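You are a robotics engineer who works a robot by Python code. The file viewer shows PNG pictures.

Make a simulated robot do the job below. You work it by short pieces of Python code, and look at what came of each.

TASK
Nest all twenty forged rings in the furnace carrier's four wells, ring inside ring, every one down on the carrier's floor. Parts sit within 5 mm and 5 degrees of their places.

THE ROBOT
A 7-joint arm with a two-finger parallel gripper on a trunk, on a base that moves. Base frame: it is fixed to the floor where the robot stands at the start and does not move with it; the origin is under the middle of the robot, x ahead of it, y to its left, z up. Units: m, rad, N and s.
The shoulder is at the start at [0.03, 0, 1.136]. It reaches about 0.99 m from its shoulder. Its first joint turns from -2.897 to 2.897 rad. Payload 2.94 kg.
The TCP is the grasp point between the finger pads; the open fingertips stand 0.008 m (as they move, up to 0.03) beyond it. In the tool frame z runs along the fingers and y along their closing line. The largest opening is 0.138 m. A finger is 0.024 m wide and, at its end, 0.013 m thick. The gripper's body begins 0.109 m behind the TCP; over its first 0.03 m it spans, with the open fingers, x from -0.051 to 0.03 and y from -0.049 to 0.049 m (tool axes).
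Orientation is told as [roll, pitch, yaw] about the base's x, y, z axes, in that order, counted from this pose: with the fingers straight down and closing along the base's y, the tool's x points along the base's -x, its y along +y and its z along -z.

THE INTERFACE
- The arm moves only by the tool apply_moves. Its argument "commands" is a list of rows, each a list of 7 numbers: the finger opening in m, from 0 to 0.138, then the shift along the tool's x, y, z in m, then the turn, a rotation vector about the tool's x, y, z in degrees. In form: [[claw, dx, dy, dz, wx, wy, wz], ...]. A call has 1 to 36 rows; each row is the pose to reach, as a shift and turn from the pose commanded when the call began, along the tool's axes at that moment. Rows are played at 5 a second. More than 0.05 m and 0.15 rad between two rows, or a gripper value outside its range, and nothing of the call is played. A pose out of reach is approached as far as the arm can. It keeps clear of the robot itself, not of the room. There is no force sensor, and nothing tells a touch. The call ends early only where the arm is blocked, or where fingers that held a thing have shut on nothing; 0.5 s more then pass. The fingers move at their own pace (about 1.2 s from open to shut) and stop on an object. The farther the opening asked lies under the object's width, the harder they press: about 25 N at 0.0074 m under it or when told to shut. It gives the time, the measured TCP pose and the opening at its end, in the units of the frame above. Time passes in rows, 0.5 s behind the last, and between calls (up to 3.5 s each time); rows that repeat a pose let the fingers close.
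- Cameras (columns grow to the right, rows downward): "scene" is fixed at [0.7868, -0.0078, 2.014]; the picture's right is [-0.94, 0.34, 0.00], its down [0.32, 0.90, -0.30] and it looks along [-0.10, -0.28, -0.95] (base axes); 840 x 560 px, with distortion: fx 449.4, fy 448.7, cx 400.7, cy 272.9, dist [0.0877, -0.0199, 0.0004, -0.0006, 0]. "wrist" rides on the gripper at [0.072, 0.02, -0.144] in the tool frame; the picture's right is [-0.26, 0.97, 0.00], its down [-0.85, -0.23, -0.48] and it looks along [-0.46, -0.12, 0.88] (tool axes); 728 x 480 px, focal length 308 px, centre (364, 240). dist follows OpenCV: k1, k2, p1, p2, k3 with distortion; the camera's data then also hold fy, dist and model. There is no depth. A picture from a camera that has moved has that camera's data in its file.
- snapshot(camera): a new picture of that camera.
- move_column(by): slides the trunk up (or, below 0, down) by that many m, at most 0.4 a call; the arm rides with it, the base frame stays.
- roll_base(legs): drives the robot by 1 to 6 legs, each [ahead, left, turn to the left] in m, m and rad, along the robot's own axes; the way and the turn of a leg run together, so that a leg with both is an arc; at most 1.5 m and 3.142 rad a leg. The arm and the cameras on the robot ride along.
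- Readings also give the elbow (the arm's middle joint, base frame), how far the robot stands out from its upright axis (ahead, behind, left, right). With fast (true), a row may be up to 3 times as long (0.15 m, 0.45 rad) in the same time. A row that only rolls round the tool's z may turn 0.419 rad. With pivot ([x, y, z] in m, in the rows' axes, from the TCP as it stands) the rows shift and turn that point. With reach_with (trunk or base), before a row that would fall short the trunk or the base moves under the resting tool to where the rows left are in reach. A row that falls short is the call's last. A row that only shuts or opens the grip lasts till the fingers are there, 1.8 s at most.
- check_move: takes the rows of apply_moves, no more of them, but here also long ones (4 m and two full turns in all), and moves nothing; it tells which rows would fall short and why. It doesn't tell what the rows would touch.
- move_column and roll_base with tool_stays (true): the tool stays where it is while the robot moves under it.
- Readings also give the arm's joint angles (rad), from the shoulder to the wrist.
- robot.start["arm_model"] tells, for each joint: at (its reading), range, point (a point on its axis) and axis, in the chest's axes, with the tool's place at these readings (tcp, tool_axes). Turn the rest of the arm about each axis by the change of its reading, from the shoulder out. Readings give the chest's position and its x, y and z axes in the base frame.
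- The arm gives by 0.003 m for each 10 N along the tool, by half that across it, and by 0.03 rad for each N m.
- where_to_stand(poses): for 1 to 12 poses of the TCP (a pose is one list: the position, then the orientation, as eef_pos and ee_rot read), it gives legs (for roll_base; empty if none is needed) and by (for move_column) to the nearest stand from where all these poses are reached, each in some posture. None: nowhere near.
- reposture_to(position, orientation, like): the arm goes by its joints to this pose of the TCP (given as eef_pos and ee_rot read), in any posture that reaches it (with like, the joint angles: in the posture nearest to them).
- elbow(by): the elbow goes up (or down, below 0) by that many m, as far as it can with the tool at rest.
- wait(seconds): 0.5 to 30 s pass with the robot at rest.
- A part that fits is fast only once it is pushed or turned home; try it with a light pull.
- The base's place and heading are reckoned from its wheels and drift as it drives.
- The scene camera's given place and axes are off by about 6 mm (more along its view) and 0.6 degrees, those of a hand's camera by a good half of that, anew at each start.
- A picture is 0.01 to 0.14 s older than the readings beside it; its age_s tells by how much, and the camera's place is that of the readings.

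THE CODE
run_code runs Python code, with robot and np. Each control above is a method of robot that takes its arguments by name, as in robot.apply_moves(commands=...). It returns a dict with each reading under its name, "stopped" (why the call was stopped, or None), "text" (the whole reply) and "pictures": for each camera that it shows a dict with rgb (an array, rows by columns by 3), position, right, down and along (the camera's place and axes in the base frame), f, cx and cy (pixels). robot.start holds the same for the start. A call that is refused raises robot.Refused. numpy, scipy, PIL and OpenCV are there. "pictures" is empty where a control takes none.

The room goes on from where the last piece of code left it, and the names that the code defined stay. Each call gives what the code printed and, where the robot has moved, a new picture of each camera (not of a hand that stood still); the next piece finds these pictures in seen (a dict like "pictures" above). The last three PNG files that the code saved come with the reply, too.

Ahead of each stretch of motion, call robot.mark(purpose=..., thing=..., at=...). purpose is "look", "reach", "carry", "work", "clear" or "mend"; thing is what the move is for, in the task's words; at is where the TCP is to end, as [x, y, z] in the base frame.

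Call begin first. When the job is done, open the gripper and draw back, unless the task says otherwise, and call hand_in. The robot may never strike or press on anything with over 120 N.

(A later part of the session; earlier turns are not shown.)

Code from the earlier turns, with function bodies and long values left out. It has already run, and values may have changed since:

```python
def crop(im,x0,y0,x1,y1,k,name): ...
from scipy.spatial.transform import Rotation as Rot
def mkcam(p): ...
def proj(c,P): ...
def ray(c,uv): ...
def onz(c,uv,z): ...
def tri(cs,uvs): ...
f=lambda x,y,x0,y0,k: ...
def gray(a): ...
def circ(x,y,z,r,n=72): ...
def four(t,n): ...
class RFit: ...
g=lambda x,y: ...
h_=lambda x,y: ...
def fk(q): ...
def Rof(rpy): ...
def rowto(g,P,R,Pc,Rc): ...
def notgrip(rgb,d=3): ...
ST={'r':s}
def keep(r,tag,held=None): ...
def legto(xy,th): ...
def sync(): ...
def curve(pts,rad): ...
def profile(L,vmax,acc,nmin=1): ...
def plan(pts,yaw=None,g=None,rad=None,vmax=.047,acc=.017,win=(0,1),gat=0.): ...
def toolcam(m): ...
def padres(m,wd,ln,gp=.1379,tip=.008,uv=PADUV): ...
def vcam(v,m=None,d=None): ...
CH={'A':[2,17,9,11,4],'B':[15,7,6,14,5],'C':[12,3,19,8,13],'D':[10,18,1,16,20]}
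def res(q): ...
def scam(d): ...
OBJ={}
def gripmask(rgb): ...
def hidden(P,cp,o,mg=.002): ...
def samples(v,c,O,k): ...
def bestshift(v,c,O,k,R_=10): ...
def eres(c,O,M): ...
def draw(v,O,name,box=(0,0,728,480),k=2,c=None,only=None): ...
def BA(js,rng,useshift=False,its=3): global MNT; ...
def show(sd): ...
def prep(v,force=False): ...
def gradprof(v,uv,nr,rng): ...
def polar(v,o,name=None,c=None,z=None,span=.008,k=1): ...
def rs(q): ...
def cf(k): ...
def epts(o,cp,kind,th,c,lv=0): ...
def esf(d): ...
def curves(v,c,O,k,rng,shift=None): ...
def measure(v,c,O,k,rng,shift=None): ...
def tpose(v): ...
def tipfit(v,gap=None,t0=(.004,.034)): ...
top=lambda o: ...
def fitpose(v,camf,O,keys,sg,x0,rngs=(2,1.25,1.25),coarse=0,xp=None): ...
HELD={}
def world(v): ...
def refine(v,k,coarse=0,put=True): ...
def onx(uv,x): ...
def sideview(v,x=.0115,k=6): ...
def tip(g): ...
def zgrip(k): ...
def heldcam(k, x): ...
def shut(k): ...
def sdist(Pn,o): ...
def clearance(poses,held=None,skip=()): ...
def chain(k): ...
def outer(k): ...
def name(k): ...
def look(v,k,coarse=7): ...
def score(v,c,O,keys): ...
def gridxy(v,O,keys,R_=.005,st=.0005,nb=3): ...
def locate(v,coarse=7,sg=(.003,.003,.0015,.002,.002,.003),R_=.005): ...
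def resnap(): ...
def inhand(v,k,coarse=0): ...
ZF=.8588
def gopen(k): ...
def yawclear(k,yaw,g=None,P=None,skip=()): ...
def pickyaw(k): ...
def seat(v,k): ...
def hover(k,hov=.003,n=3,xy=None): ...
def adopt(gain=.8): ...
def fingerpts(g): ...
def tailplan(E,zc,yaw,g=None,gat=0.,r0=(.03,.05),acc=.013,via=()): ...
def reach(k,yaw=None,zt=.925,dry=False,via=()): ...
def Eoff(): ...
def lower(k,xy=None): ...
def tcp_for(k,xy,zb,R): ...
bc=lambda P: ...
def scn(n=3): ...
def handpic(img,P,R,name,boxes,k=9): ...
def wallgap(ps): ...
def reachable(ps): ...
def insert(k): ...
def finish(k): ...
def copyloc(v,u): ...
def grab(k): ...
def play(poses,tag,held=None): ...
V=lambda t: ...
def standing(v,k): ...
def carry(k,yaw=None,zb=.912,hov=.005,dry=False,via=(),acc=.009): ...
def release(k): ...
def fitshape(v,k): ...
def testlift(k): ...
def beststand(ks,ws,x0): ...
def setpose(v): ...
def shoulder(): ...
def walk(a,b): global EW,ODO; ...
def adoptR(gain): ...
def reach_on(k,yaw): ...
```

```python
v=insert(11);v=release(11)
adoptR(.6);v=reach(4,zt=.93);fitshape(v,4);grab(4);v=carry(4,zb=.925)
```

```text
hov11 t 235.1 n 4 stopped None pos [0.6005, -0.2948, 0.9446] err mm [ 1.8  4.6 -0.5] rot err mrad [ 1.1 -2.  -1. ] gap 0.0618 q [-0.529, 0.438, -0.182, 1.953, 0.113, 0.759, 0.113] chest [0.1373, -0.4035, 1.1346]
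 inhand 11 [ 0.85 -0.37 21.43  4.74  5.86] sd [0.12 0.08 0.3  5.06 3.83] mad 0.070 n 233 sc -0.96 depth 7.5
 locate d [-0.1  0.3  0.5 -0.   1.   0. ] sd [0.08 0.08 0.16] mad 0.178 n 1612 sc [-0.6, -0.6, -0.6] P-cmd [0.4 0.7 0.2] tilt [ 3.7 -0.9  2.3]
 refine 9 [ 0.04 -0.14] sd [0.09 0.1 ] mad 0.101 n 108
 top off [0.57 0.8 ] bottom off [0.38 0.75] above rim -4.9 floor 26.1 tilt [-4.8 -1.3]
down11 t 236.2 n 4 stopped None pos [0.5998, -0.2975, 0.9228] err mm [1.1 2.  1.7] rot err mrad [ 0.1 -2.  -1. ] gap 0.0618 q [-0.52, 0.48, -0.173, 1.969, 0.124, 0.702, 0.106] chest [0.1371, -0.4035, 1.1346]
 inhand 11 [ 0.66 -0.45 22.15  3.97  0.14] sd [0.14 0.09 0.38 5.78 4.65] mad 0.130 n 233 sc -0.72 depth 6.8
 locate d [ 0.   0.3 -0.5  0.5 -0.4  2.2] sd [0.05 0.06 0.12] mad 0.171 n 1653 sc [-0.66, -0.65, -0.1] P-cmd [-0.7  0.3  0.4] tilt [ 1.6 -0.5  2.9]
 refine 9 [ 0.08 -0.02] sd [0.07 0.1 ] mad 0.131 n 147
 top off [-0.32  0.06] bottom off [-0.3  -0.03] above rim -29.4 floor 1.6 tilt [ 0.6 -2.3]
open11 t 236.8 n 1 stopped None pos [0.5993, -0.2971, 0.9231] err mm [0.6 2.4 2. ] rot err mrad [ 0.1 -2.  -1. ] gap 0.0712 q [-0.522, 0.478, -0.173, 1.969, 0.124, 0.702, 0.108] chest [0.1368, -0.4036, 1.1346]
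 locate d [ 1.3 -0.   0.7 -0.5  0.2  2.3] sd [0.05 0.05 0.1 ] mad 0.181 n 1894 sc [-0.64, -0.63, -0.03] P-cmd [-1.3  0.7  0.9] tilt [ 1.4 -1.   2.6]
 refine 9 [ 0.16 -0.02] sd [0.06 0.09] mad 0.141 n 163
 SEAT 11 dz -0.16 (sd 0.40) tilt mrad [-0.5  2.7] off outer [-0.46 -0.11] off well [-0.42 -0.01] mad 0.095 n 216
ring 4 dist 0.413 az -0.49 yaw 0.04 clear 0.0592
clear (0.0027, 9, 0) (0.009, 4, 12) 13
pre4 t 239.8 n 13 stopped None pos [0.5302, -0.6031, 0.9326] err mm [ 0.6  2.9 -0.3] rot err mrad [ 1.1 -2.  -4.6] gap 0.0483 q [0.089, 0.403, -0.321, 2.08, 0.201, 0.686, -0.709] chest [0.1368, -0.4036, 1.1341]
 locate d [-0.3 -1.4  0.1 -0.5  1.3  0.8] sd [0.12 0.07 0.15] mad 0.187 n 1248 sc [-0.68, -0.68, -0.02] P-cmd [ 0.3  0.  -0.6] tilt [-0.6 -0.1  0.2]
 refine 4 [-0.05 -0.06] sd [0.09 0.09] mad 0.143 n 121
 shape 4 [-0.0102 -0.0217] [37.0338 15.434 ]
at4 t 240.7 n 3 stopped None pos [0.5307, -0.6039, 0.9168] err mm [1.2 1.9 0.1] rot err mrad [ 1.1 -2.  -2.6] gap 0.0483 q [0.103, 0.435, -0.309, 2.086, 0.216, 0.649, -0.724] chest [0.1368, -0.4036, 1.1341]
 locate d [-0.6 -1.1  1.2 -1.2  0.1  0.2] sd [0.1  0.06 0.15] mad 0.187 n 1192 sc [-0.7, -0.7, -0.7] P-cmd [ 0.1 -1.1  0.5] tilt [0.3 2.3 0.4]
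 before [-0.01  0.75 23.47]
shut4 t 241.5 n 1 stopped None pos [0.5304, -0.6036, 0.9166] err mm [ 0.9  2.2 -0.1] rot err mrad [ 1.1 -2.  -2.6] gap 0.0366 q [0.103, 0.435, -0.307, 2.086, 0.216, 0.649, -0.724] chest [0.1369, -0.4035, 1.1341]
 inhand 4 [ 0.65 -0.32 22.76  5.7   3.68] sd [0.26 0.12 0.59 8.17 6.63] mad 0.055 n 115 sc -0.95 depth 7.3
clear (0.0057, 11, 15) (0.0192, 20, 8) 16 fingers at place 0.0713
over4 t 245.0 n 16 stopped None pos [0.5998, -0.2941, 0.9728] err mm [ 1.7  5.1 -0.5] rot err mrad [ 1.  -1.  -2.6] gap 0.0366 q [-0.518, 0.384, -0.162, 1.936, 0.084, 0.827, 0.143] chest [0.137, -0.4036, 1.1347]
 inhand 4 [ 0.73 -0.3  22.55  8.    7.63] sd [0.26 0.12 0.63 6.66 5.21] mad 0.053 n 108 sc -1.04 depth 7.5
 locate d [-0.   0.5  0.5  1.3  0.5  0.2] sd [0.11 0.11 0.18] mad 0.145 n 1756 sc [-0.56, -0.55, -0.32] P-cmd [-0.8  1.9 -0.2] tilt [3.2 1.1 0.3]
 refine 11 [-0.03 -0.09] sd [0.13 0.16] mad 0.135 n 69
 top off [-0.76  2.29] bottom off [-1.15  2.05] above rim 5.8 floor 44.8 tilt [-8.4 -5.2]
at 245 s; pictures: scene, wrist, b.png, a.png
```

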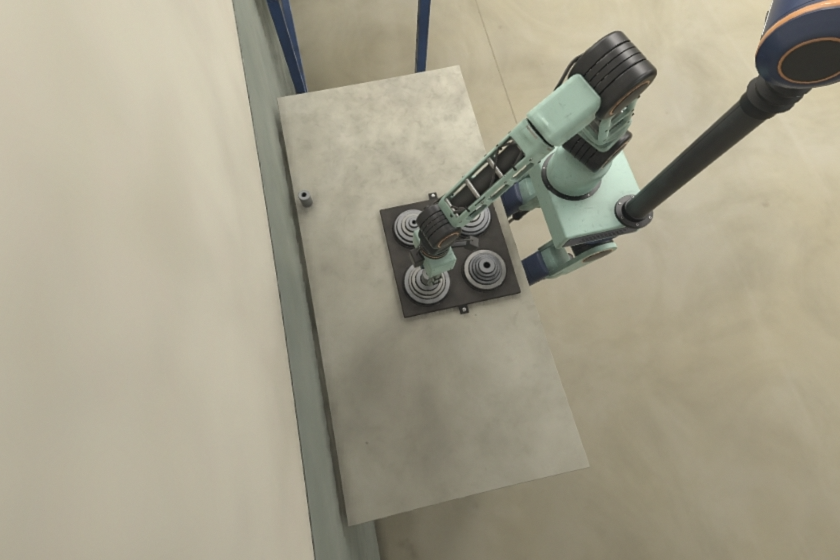

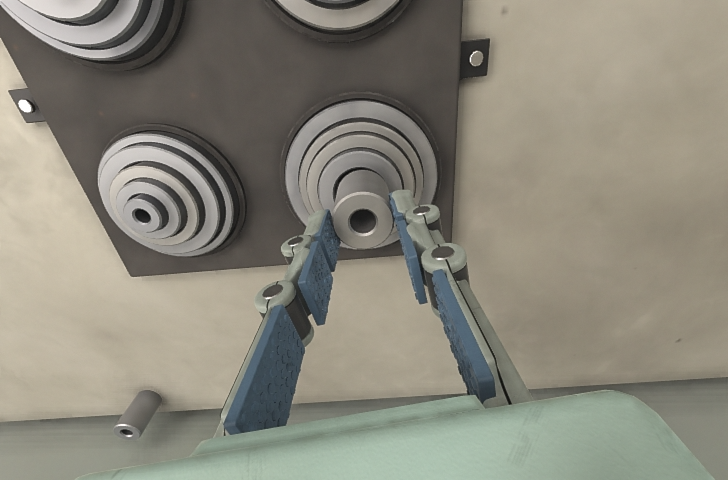

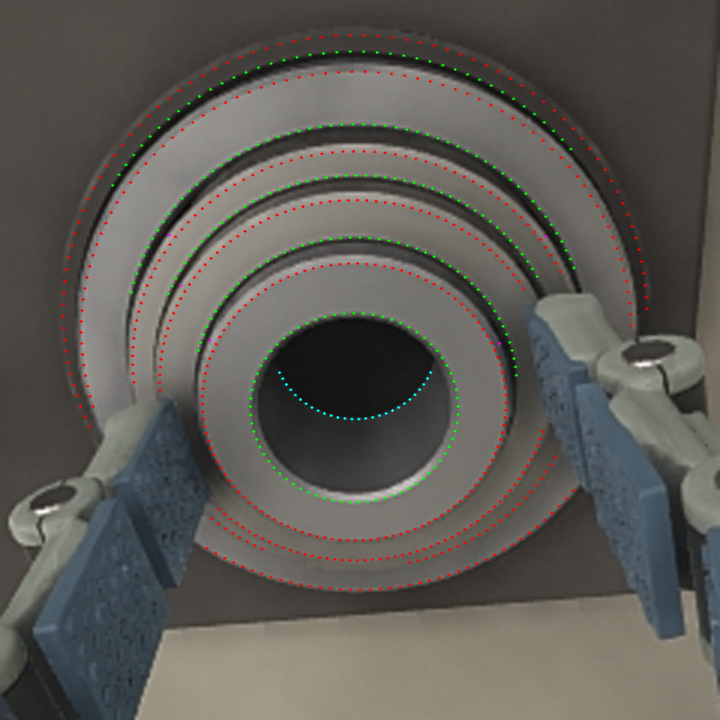

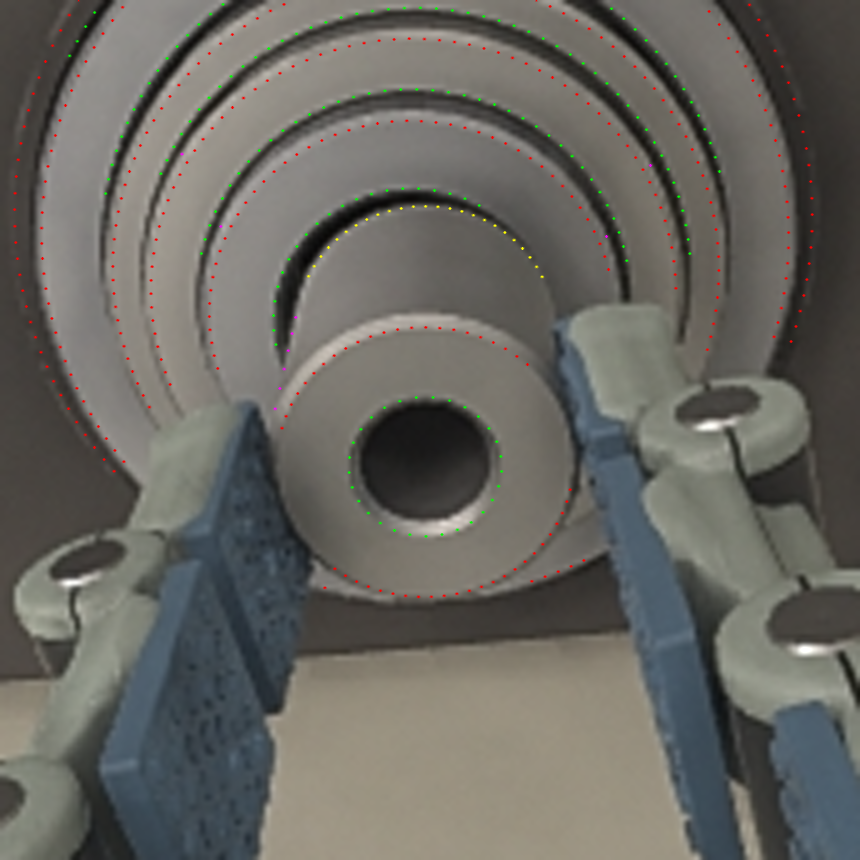

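```python
v=insert(4);v=release(4)
robot.mark(purpose='reach',thing=name(5),at=[float(OBJ[5][0]),float(OBJ[5][1]),float(zgrip(5))])
E=np.r_[ST['P'][:2]*.6+OBJ[5][:2]*.4,.968]
ps=plan([[*ST['P'][:2],.968],E],g=gopen(5),yaw=-.04,rad=[(.02,.05)],acc=.013,gat=.3,win=(.25,1));print(clearance(ps),clearance(ps,skip=CH['A']));reachable(ps)
v=play(ps,'via');locate(v)
v=walk(-.155,.335);ST['dm'][5]=.001
```

```text
hov4 t 245.7 n 2 stopped None pos [0.6013, -0.2985, 0.9692] err mm [2.9 1.  0.7] rot err mrad [ 1.1 -2.  -4.6] gap 0.0366 q [-0.51, 0.393, -0.162, 1.936, 0.086, 0.819, 0.134] chest [0.1371, -0.4035, 1.1347]
 inhand 4 [ 0.72 -0.31 22.59  2.47  7.38] sd [0.26 0.12 0.62 6.2  5.05] mad 0.043 n 108 sc -1.15 depth 7.5
 locate d [ 0.3 -1.2  0.7  1.2  1.3 -0.1] sd [0.11 0.11 0.17] mad 0.153 n 1735 sc [-0.56, -0.56, -0.56] P-cmd [ 0.9 -1.1  0.8] tilt [ 2.5 -0.3 -0.3]
 refine 11 [-0.07 -0.09] sd [0.12 0.14] mad 0.080 n 79
 top off [ 1.24 -0.97] bottom off [ 0.92 -0.98] above rim 1.9 floor 40.9 tilt [-7.  -0.3]
hov4 t 246.6 n 3 stopped None pos [0.5992, -0.2976, 0.9622] err mm [ 1.   2.  -0.2] rot err mrad [ 1.  -1.  -2.6] gap 0.0366 q [-0.51, 0.403, -0.159, 1.944, 0.089, 0.799, 0.134] chest [0.1371, -0.4035, 1.1346]
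 inhand 4 [ 0.69 -0.32 22.72  0.72  7.57] sd [0.27 0.13 0.65 8.9  6.62] mad 0.059 n 106 sc -0.9 depth 7.3
 locate d [ 0.  -0.1 -0.  -0.9  1.1 -1. ] sd [0.1  0.1  0.15] mad 0.159 n 1771 sc [-0.58, -0.58, -0.58] P-cmd [-0.8 -0.2 -0.4] tilt [2.5 1.2 0.6]
 refine 11 [ 0.01 -0.11] sd [0.1  0.13] mad 0.165 n 72
 top off [-0.58 -0.17] bottom off [-0.99 -0.1 ] above rim -5.5 floor 33.5 tilt [-8.7  1.5]
down4 t 247.9 n 5 stopped None pos [0.6012, -0.2968, 0.9308] err mm [2.4 2.8 0.5] rot err mrad [ 0.  -1.  -4.6] gap 0.0366 q [-0.499, 0.463, -0.148, 1.962, 0.101, 0.723, 0.124] chest [0.1369, -0.4035, 1.1347]
 inhand 4 [  1.55  -0.07  20.83 -18.81  55.93] sd [ 0.32  0.15  0.79 10.32  8.13] mad 0.131 n 107 sc -0.64 depth 9.2
 locate d [-0.3  0.9 -2.   1.7 -0.4  2.5] sd [0.06 0.06 0.12] mad 0.167 n 1783 sc [-0.63, -0.63, -0.13] P-cmd [ 0.1 -0.3  0.2] tilt [2.1 1.  0.7]
 refine 11 [-0.03 -0.04] sd [0.08 0.13] mad 0.102 n 89
 top off [-0.06 -0.14] bottom off [-2.77  0.73] above rim -35.1 floor 3.9 tilt [-57.6  18.5]
open4 t 248.7 n 2 stopped None pos [0.6013, -0.2968, 0.9309] err mm [2.5 2.8 0.6] rot err mrad [ 0.1 -2.  -4.6] gap 0.0456 q [-0.499, 0.463, -0.148, 1.96, 0.101, 0.724, 0.124] chest [0.1368, -0.4036, 1.1347]
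 locate d [-0.2  0.8 -1.9  0.6 -0.8  2.5] sd [0.06 0.06 0.12] mad 0.180 n 1867 sc [-0.61, -0.61, -0.03] P-cmd [ 0.2 -0.2  0.3] tilt [1.1 0.3 0.4]
 refine 11 [-0.04 -0.08] sd [0.08 0.12] mad 0.107 n 105
 SEAT 4 dz 0.43 (sd 1.04) tilt mrad [-1.6 18.9] off outer [ 0.21 -0.33] off well [-0.25 -0.43] mad 0.055 n 99
(0.0016, 11, 0) (0.0419, 'wA', 0)
via t 250.7 n 8 stopped None pos [0.694, -0.4368, 0.9678] err mm [ 2.2  0.8 -0.2] rot err mrad [ 2.   0.9 -5. ] gap 0.0456 q [-0.213, 0.583, -0.197, 1.627, 0.134, 0.948, -0.113] chest [0.1369, -0.4036, 1.1347]
 locate d [ 0.5 -0.6 -0.4 -0.6 -2.   5.2] sd [0.1 0.1 0.1] mad 0.131 n 1040 sc [-0.6, -0.6, -0.6] P-cmd [-0.1 -2.5 -0.5] tilt [2.  0.5 1.9]
time_s: 254.8
eef_pos: [0.6954, -0.4386, 0.968]
ee_rot: [-0.001, -0.001, -0.047]
finger_gap: 0.0456
joint angles: [-0.499, 0.709, -0.185, 1.403, 0.138, 1.044, 0.206]
elbow: [0.3793, -0.4921, 1.3884]
trunk travel left (down, up): [-0.356, 0.098]
robot x, y, heading: [0.1055, -0.576, -0.127]
stands out: [0.618, 0.283, 0.283, 0.283]
chest position: [0.1066, -0.5757, 1.1356]
chest axes: [[0.9914, -0.1308, 0.0001], [0.1308, 0.9914, -0.0002], [0.0, 0.0002, 1.0]]
 locate d [-0.5 -1.3 -0.2 -0.7 -2.9  4.8] sd [0.11 0.12 0.1 ] mad 0.137 n 1028 sc [-0.62, -0.62, -0.62] P-cmd [ 0.8 -0.8 -0.7] tilt [ 0.1  0.5 -1.7]
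odo [-0.0039 -0.0077  0.0067] shoulder [-0.153  0.333]
at 255 s; pictures: scene, wrist, b.png, a.png
```

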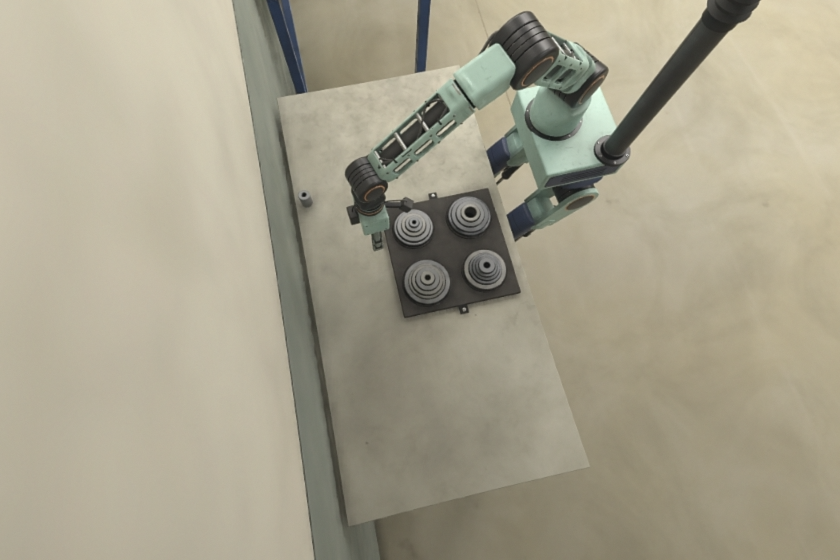

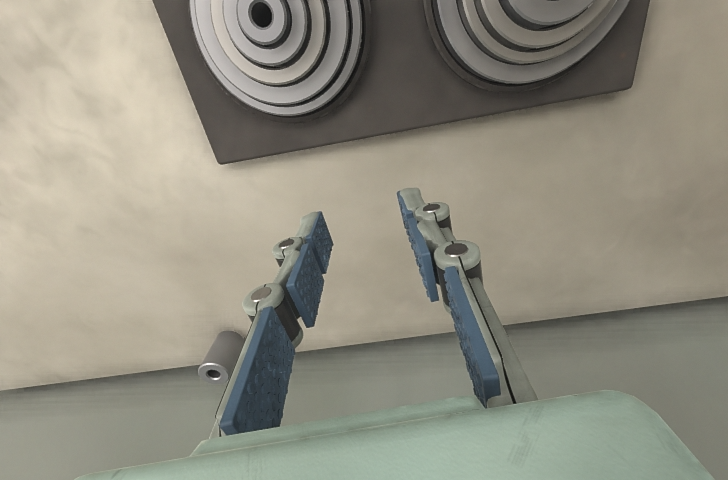

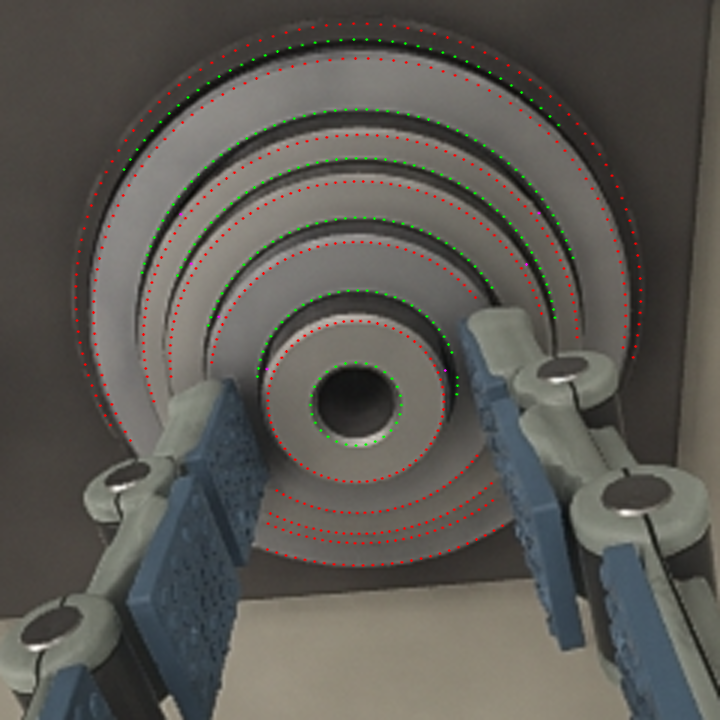

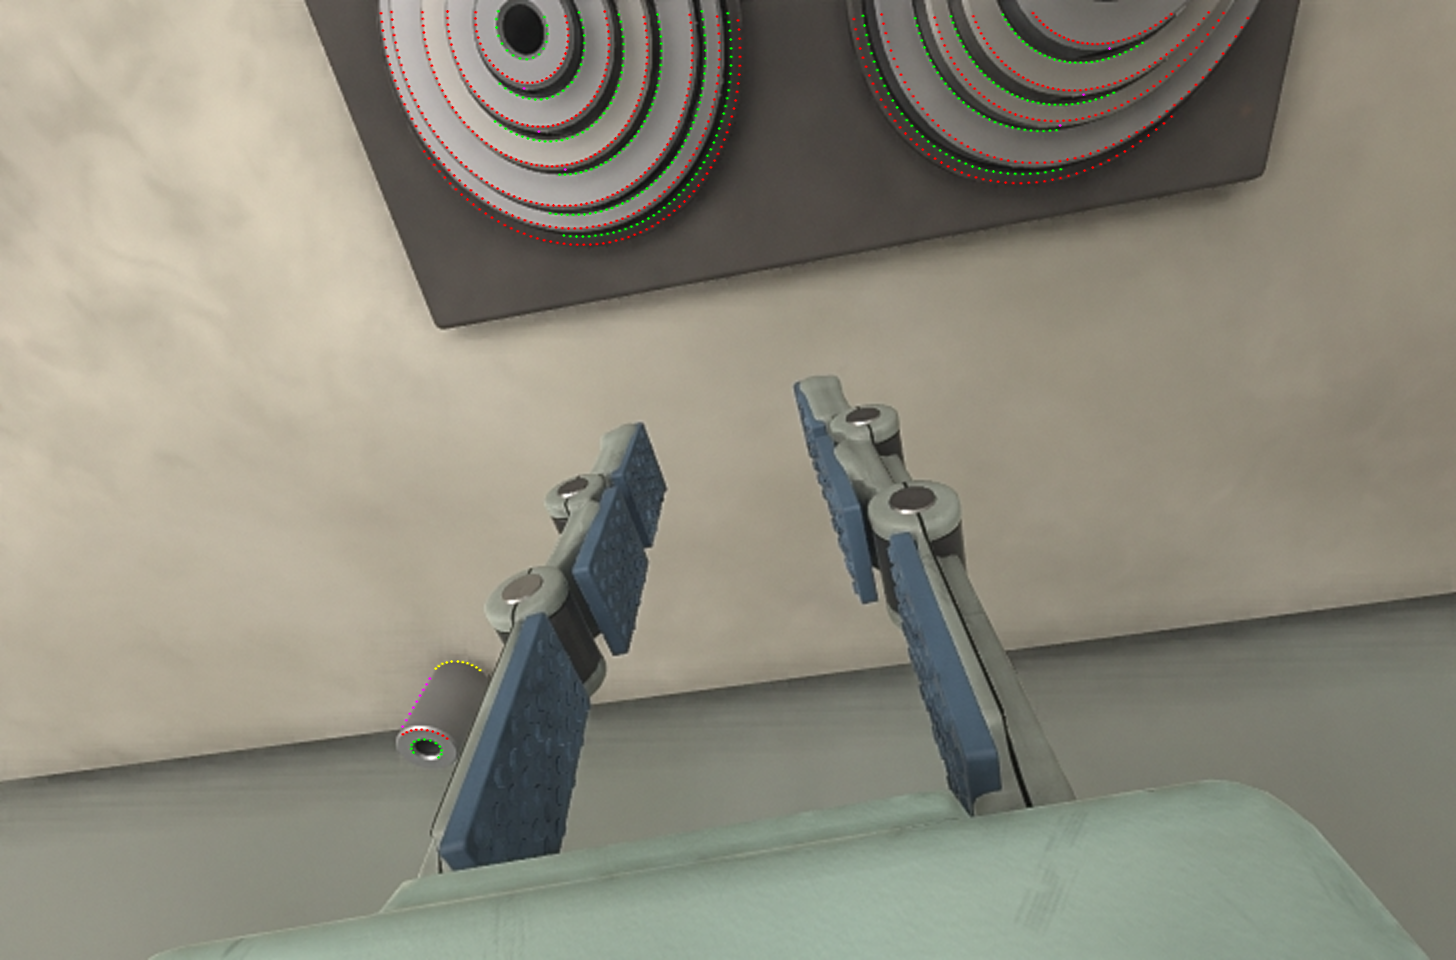

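```python
from scipy.spatial.transform import Slerp
adopt(.8);adoptR(.5)
k=5;o=OBJ[5];R5=Rof([0,-.105,-.12]);DEP=.0069
G5=top(o)-R5@np.array([0,-.0003,tip(2*o[2])-DEP]);E=G5+[0,0,.018]
ps=plan([[*E[:2],E[2]+.025],E+[0,0,.004]],rad=[(.07,.02)],acc=.012);ps+=[(ps[-1][0],E+[0,0,z],None) for z in(.0012,0)]
sl=Slerp([0,1],Rot.from_matrix([ST['R'],R5]));ps=[(g,P,sl(min(1,(i+1)/6)).as_matrix()) for i,(g,P,_) in enumerate(ps)]
print(clearance(ps),len(ps),wallgap([(ST['g'],G5,R5)]));reachable(ps+[(ST['g'],G5,R5)])
F=np.r_[OBJ[14][:2],ZF+o[4]]+G5-top(o)
print(robot.check_move(commands=[rowto(.04,P,R5,ST['P'],ST['R']) for P in(G5,G5+[0,0,.06],F+[0,0,.07],F)])['text'])
v=play(ps,'pre5');locate(v);draw(v,world(v),'a.png',(254,125,444,295),6)
```

```text
(0.0103, 5, 11) 12 0.017627632778314917
wall gap 0.0176
every row is in reach
pre5 t 257.4 n 12 stopped None pos [0.8298, -0.6451, 0.934] err mm [ 0.9 -0.9 -0.7] rot err mrad [  3.1   0.6 -10.7] gap 0.0456 q [-0.115, 1.045, -0.185, 0.869, 0.176, 1.136, -0.04] chest [0.1065, -0.5758, 1.1356]
 locate d [-0.8  0.7 -0.9 -0.1  0.   1. ] sd [0.39 0.19 0.87] mad 0.063 n 90 sc [-0.99, -0.99, -0.99] P-cmd [-0.7 -0.9 -1.2] tilt [ 2.9  2.7 -0.4]
at 257 s; pictures: scene, wrist, a.png
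```

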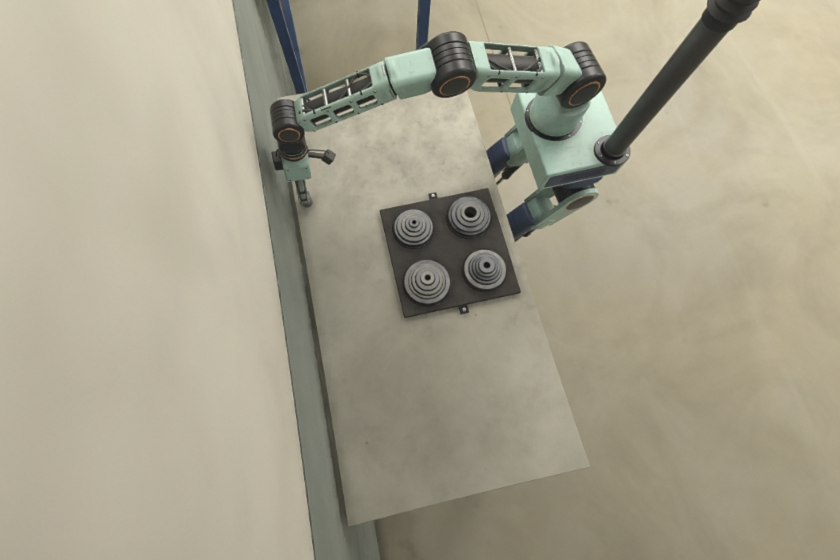

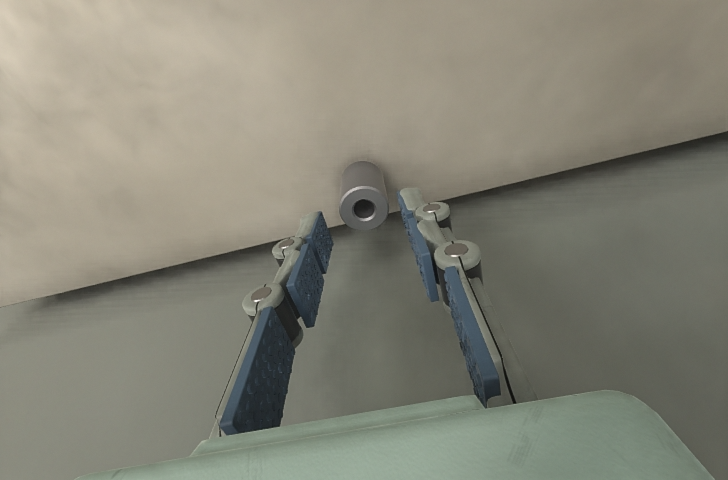

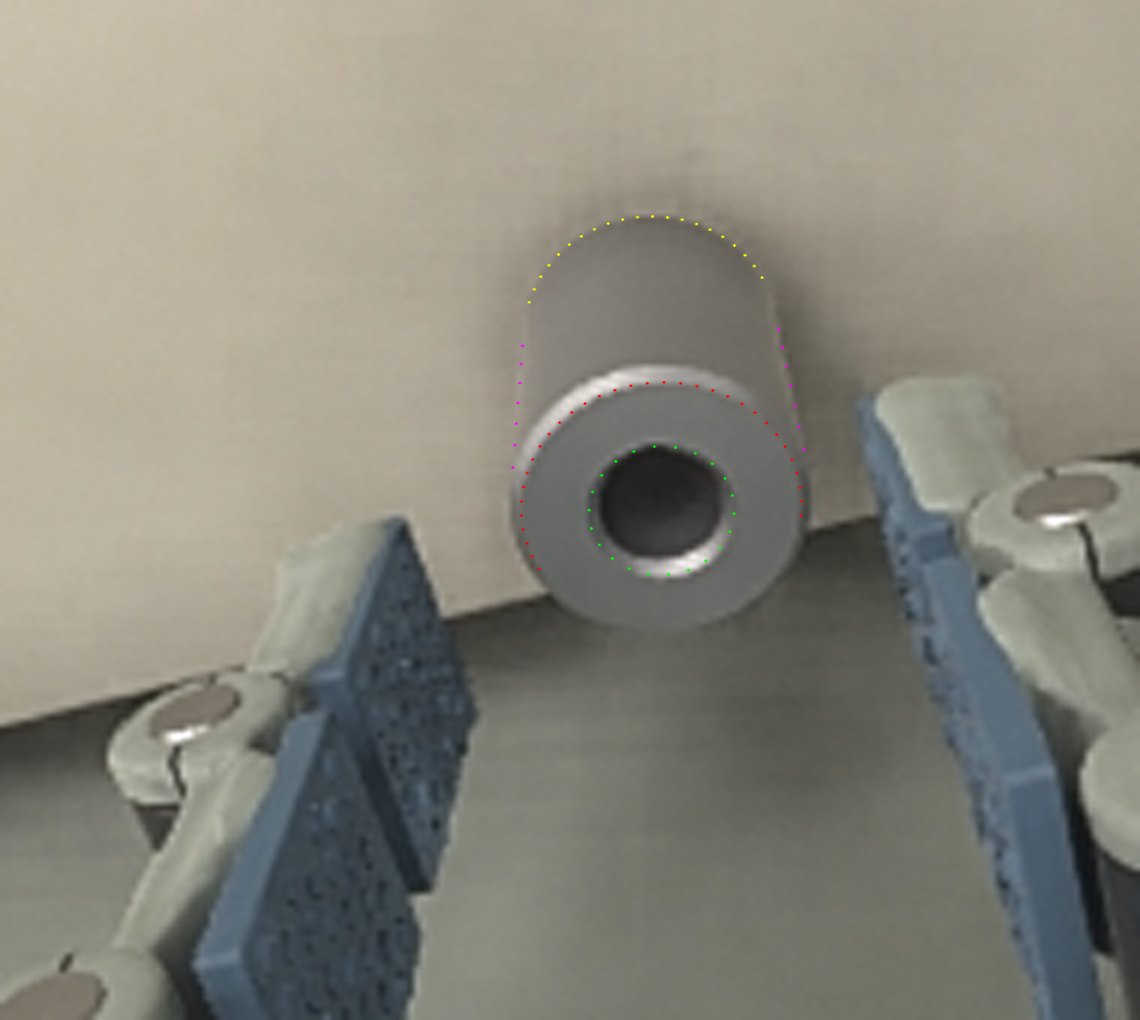

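```python
fitshape(v,5);adopt(.5);d=ST['P'][2]-G5[2]
u=play([(ST['g'],G5+[0,0,d*a],R5) for a in(.6,.15,0)],'at5');P,R=locate(u);assert np.abs(P-G5).max()<.002 and (P-G5)[2]<.0012
t=R.T@(top(o)-P);dn=R.T@[0,0,-1];HELD[5]=np.array([t[0],-.0003,t[2],-dn[1],np.arcsin(dn[0])]);print(HELD[5]*1000);H5=HELD[5].copy()
v=play([(2*o[2]-.012,ST['P'],R5)],'shut5',5);inhand(v,5);copyloc(v,u);assert abs(v['gap']-2*o[2])<.002
def tcp_for(k,xy,zb,R):
    x=HELD[k];a=.7*x[3:]+.3*H5[3:];b=x[:3]+Rot.from_rotvec([a[0],a[1],0]).as_matrix()[:,2]*OBJ[k][4]
    return np.r_[xy,zb]-R@b
adopt(.4);t=OBJ[14];E=tcp_for(5,t[:2],t[4]+t[5]+.0062,R5);zc=.924+o[4]+HELD[5][2]
ps=[(g,P,R5) for g,P,_ in tailplan(E,zc,ST['yaw'],acc=.009)]
print(clearance(ps,5,['wB']+CH['B']),len(ps));reachable(ps)
robot.mark(purpose='carry',thing=name(5),at=[float(a) for a in tcp_for(5,t[:2],ZF,R5)])
v=play(ps,'over5',5);v=look(v,5)
```

```text
shape 5 [-0.0309  0.0201] [31.858  13.1975]
at5 t 258.4 n 3 stopped None pos [0.8301, -0.6442, 0.9166] err mm [ 1.2 -0.  -0.1] rot err mrad [  3.1   0.6 -10.7] gap 0.0456 q [-0.115, 1.066, -0.182, 0.88, 0.178, 1.105, -0.04] chest [0.1066, -0.5759, 1.1356]
 locate d [-0.   1.9 -0.7 -0.3 -0.1  1. ] sd [0.36 0.16 0.71] mad 0.091 n 102 sc [-0.93, -0.93, -0.93] P-cmd [-0.3  0.2 -0.6] tilt [ 3.3  1.4 -0.9]
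[ -0.3715  -0.3     22.5348   3.0891 103.2387]
shut5 t 259.1 n 1 stopped None pos [0.8301, -0.6443, 0.9166] err mm [ 1.2 -0.1 -0.1] rot err mrad [  3.1   0.6 -10.7] gap 0.0319 q [-0.115, 1.066, -0.182, 0.88, 0.178, 1.105, -0.04] chest [0.1066, -0.5759, 1.1356]
 inhand 5 [ -0.02  -0.34  22.72   2.1  104.47] sd [0.43 0.19 1.12 7.38 6.46] mad 0.057 n 78 sc -1.02 depth 7.3
(0.0274, 20, 10) 19
wall gap 0.0177
over5 t 263.2 n 19 stopped None pos [0.4181, -0.4322, 0.9741] err mm [1.5 3.9 0.5] rot err mrad [  1.1   0.9 -10.9] gap 0.0319 q [-0.723, 0.037, -0.059, 2.416, -0.103, 0.609, 0.744] chest [0.1067, -0.5758, 1.1356]
 inhand 5 [  0.46  -0.33  24.45   0.71 127.19] sd [0.33 0.15 0.79 6.51 6.07] mad 0.055 n 100 sc -0.98 depth 5.6
 locate d [-0.9  1.7  0.6 -2.7 -1.8 -0. ] sd [0.06 0.08 0.1 ] mad 0.127 n 2625 sc [-0.73, -0.73, -0.73] P-cmd [-0.8  2.   1.1] tilt [ 2.   1.2 -2.4]
 refine 14 [-0.09  0.03] sd [0.13 0.14] mad 0.039 n 68
 top off [-1.03  2.14] bottom off [-2.13  2.33] above rim 5.6 floor 44.6 tilt [-23.3   4. ]
at 263 s; pictures: scene, wrist, a.png
```

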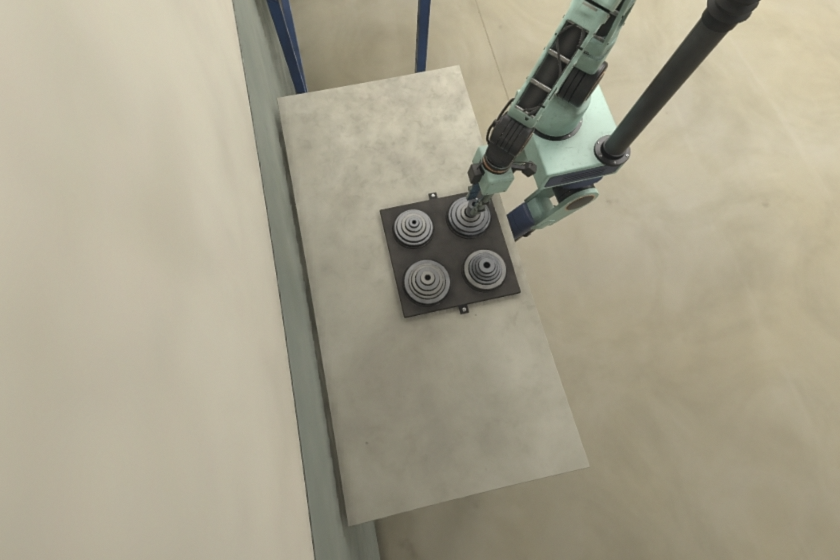

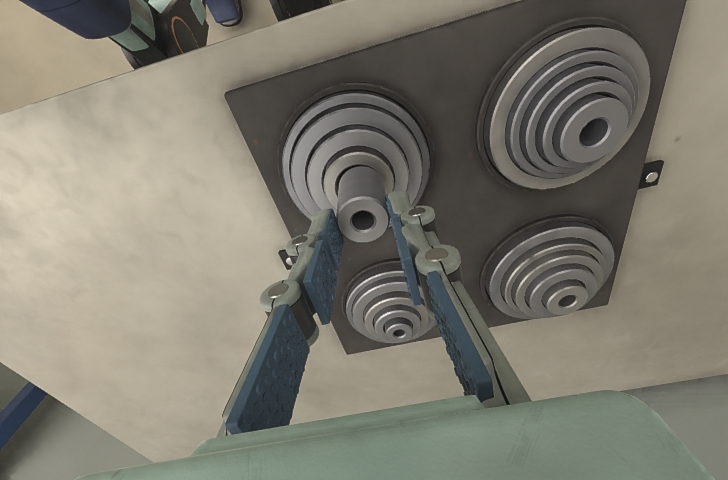

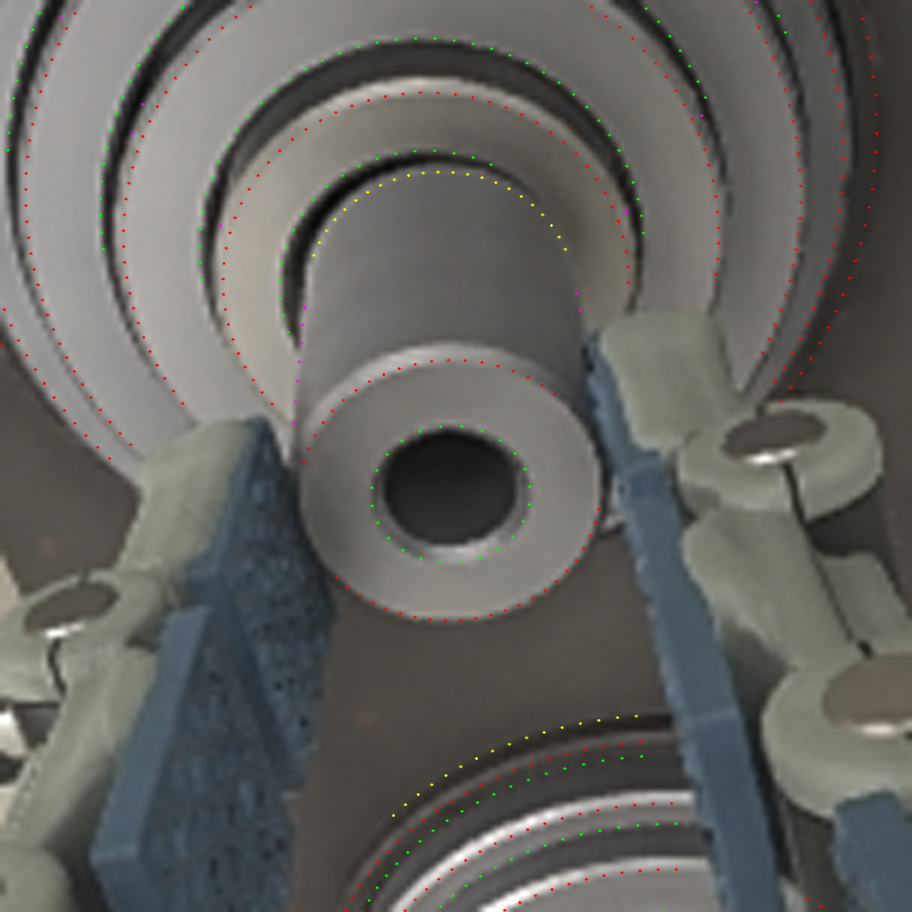

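```python
H5=HELD[5].copy();adopt(.7)
ax=(v['B']-v['T'])/o[4];Q=Rot.from_rotvec(np.cross(ax,[0,0,-1])*.9).as_matrix()
Rn=Q@ST['R'];Rv=Q@tpose(v)[1];E=tcp_for(5,v['xy'],t[4]+t[5]+.0015,Rv)
v=play([(ST['g'],E+[0,0,z],Rn) for z in(.003,.001,0)],'hov5',5);v=look(v,5)
```

```text
hov5 t 264.2 n 3 stopped None pos [0.4206, -0.4357, 0.9703] err mm [ 4.1  0.5 -0.3] rot err mrad [-0.6  2.4 -8.2] gap 0.0319 q [-0.726, 0.035, -0.058, 2.431, -0.14, 0.583, 0.778] chest [0.1066, -0.5759, 1.1356]
 inhand 5 [  0.4   -0.34  24.58  -5.85 127.66] sd [0.32 0.15 0.79 6.13 5.74] mad 0.056 n 99 sc -1.09 depth 5.4
 locate d [-1.   2.4 -0.  -2.2 -0.9 -0.4] sd [0.06 0.08 0.1 ] mad 0.130 n 2640 sc [-0.75, -0.75] P-cmd [ 0.9 -0.3  1.1] tilt [-2.5  1.5 -2.2]
 refine 14 [-0.13  0.  ] sd [0.12 0.13] mad 0.065 n 78
 top off [ 1.12 -0.4 ] bottom off [ 1.01 -0.29] above rim 2.5 floor 41.5 tilt [-2.3  2.4]
at 264 s; pictures: scene, wrist, a.png
```

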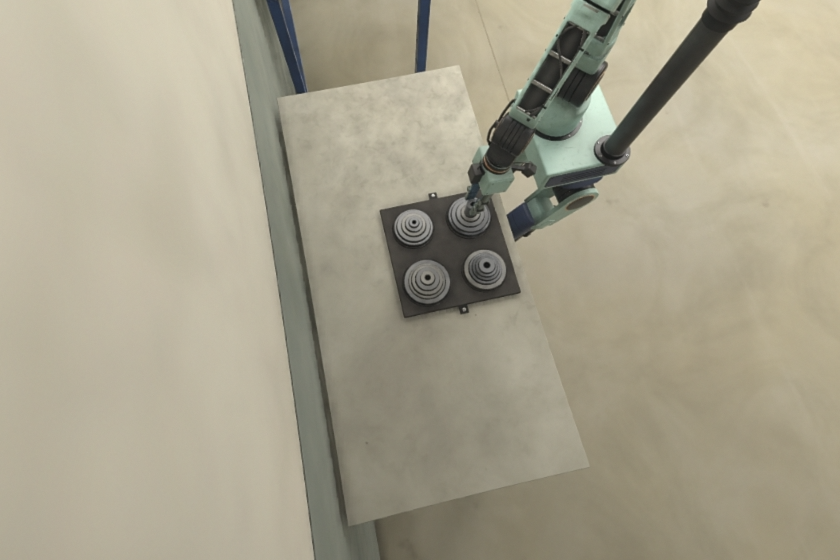

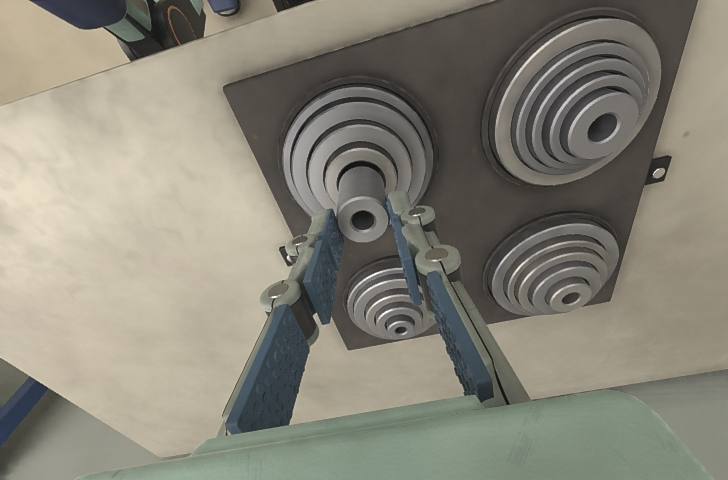

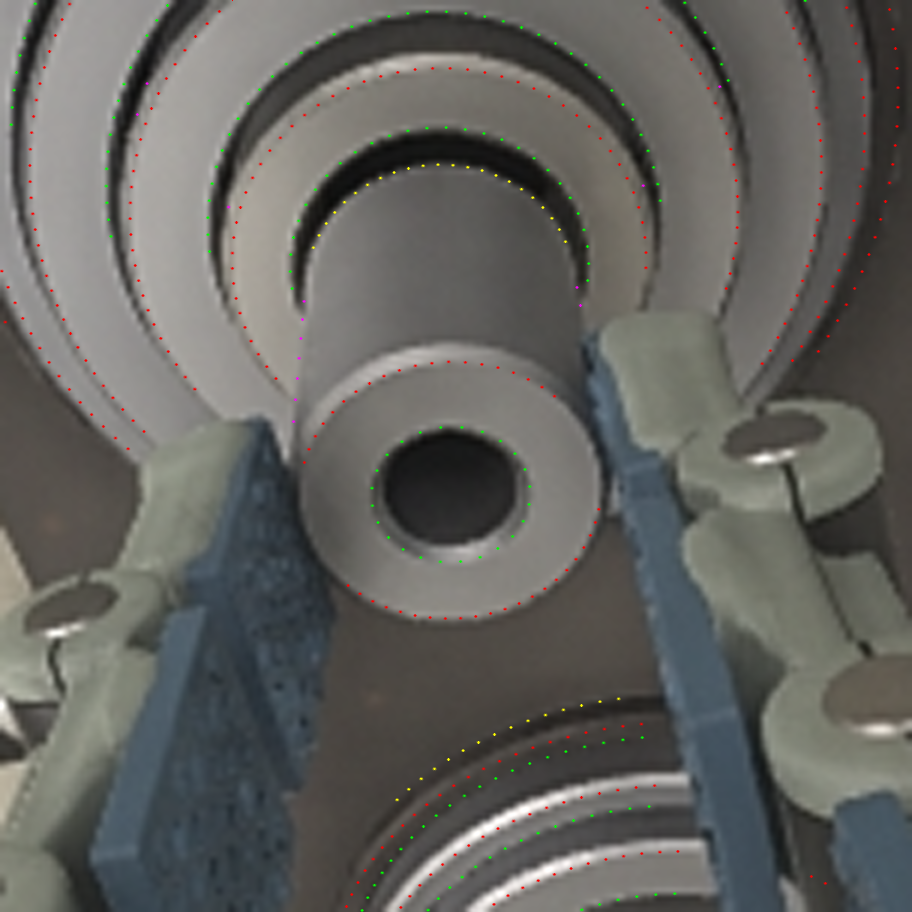

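```python
SH=.0027+.0015
v=insert(5);v=release(5)
```

```text
hov5 t 265.1 n 3 stopped None pos [0.4198, -0.4336, 0.9655] err mm [3.3 2.5 1.3] rot err mrad [ -0.6   2.4 -10.2] gap 0.0319 q [-0.728, 0.054, -0.056, 2.438, -0.145, 0.557, 0.789] chest [0.1067, -0.5758, 1.1356]
 inhand 5 [  0.65  -0.27  23.98  -8.91 139.18] sd [0.33 0.14 0.8  7.14 6.61] mad 0.084 n 99 sc -0.89 depth 6.0
 locate d [-1.7  2.8  0.1 -2.3 -0.5 -0.3] sd [0.05 0.07 0.09] mad 0.131 n 2679 sc [-0.77, -0.76] P-cmd [0.2 0.5 0.4] tilt [-2.4  1.5 -2.5]
 refine 14 [-0.11  0.03] sd [0.12 0.12] mad 0.052 n 78
 top off [0.03 0.55] bottom off [-0.6   0.87] above rim -4.0 floor 35.0 tilt [-13.3   6.9]
down5 t 266.3 n 5 stopped None pos [0.4217, -0.435, 0.9321] err mm [4.9 1.7 0.5] rot err mrad [-2.3  4.6 -7.5] gap 0.0319 q [-0.726, 0.147, -0.058, 2.466, -0.166, 0.438, 0.813] chest [0.1065, -0.5759, 1.1356]
 inhand 5 [  0.5   -0.32  24.28  -7.92 134.56] sd [0.36 0.15 0.84 9.44 9.17] mad 0.055 n 99 sc -0.77 depth 5.7
 locate d [-0.2  2.9  0.3 -2.  -1.9  0.6] sd [0.03 0.04 0.07] mad 0.156 n 2867 sc [-0.83, -0.83, -0.02] P-cmd [0.1 0.9 0.2] tilt [-2.1  0.4 -2.6]
 refine 14 [-0.09  0.06] sd [0.09 0.14] mad 0.080 n 74
 top off [0.53 0.22] bottom off [0.16 0.49] above rim -37.1 floor 1.9 tilt [-7.8  5.7]
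open5 t 267.0 n 2 stopped None pos [0.4221, -0.435, 0.9322] err mm [5.3 1.7 0.6] rot err mrad [-0.4  4.3 -7.2] gap 0.0406 q [-0.723, 0.147, -0.056, 2.464, -0.161, 0.438, 0.806] chest [0.1064, -0.5758, 1.1356]
 locate d [-0.2  2.8 -0.  -2.3 -1.5  0.3] sd [0.03 0.04 0.07] mad 0.159 n 3027 sc [-0.82, -0.82, -0.82] P-cmd [0.5 0.8 0. ] tilt [-1.   1.7 -2.2]
 refine 14 [-0.17 -0.1 ] sd [0.09 0.11] mad 0.112 n 94
 SEAT 5 dz 0.71 (sd 1.09) tilt mrad [1.  7.8] off outer [0.3  0.55] off well [1.04 1.46] mad 0.033 n 85
at 267 s; pictures: scene, wrist, a.png, b.png
```

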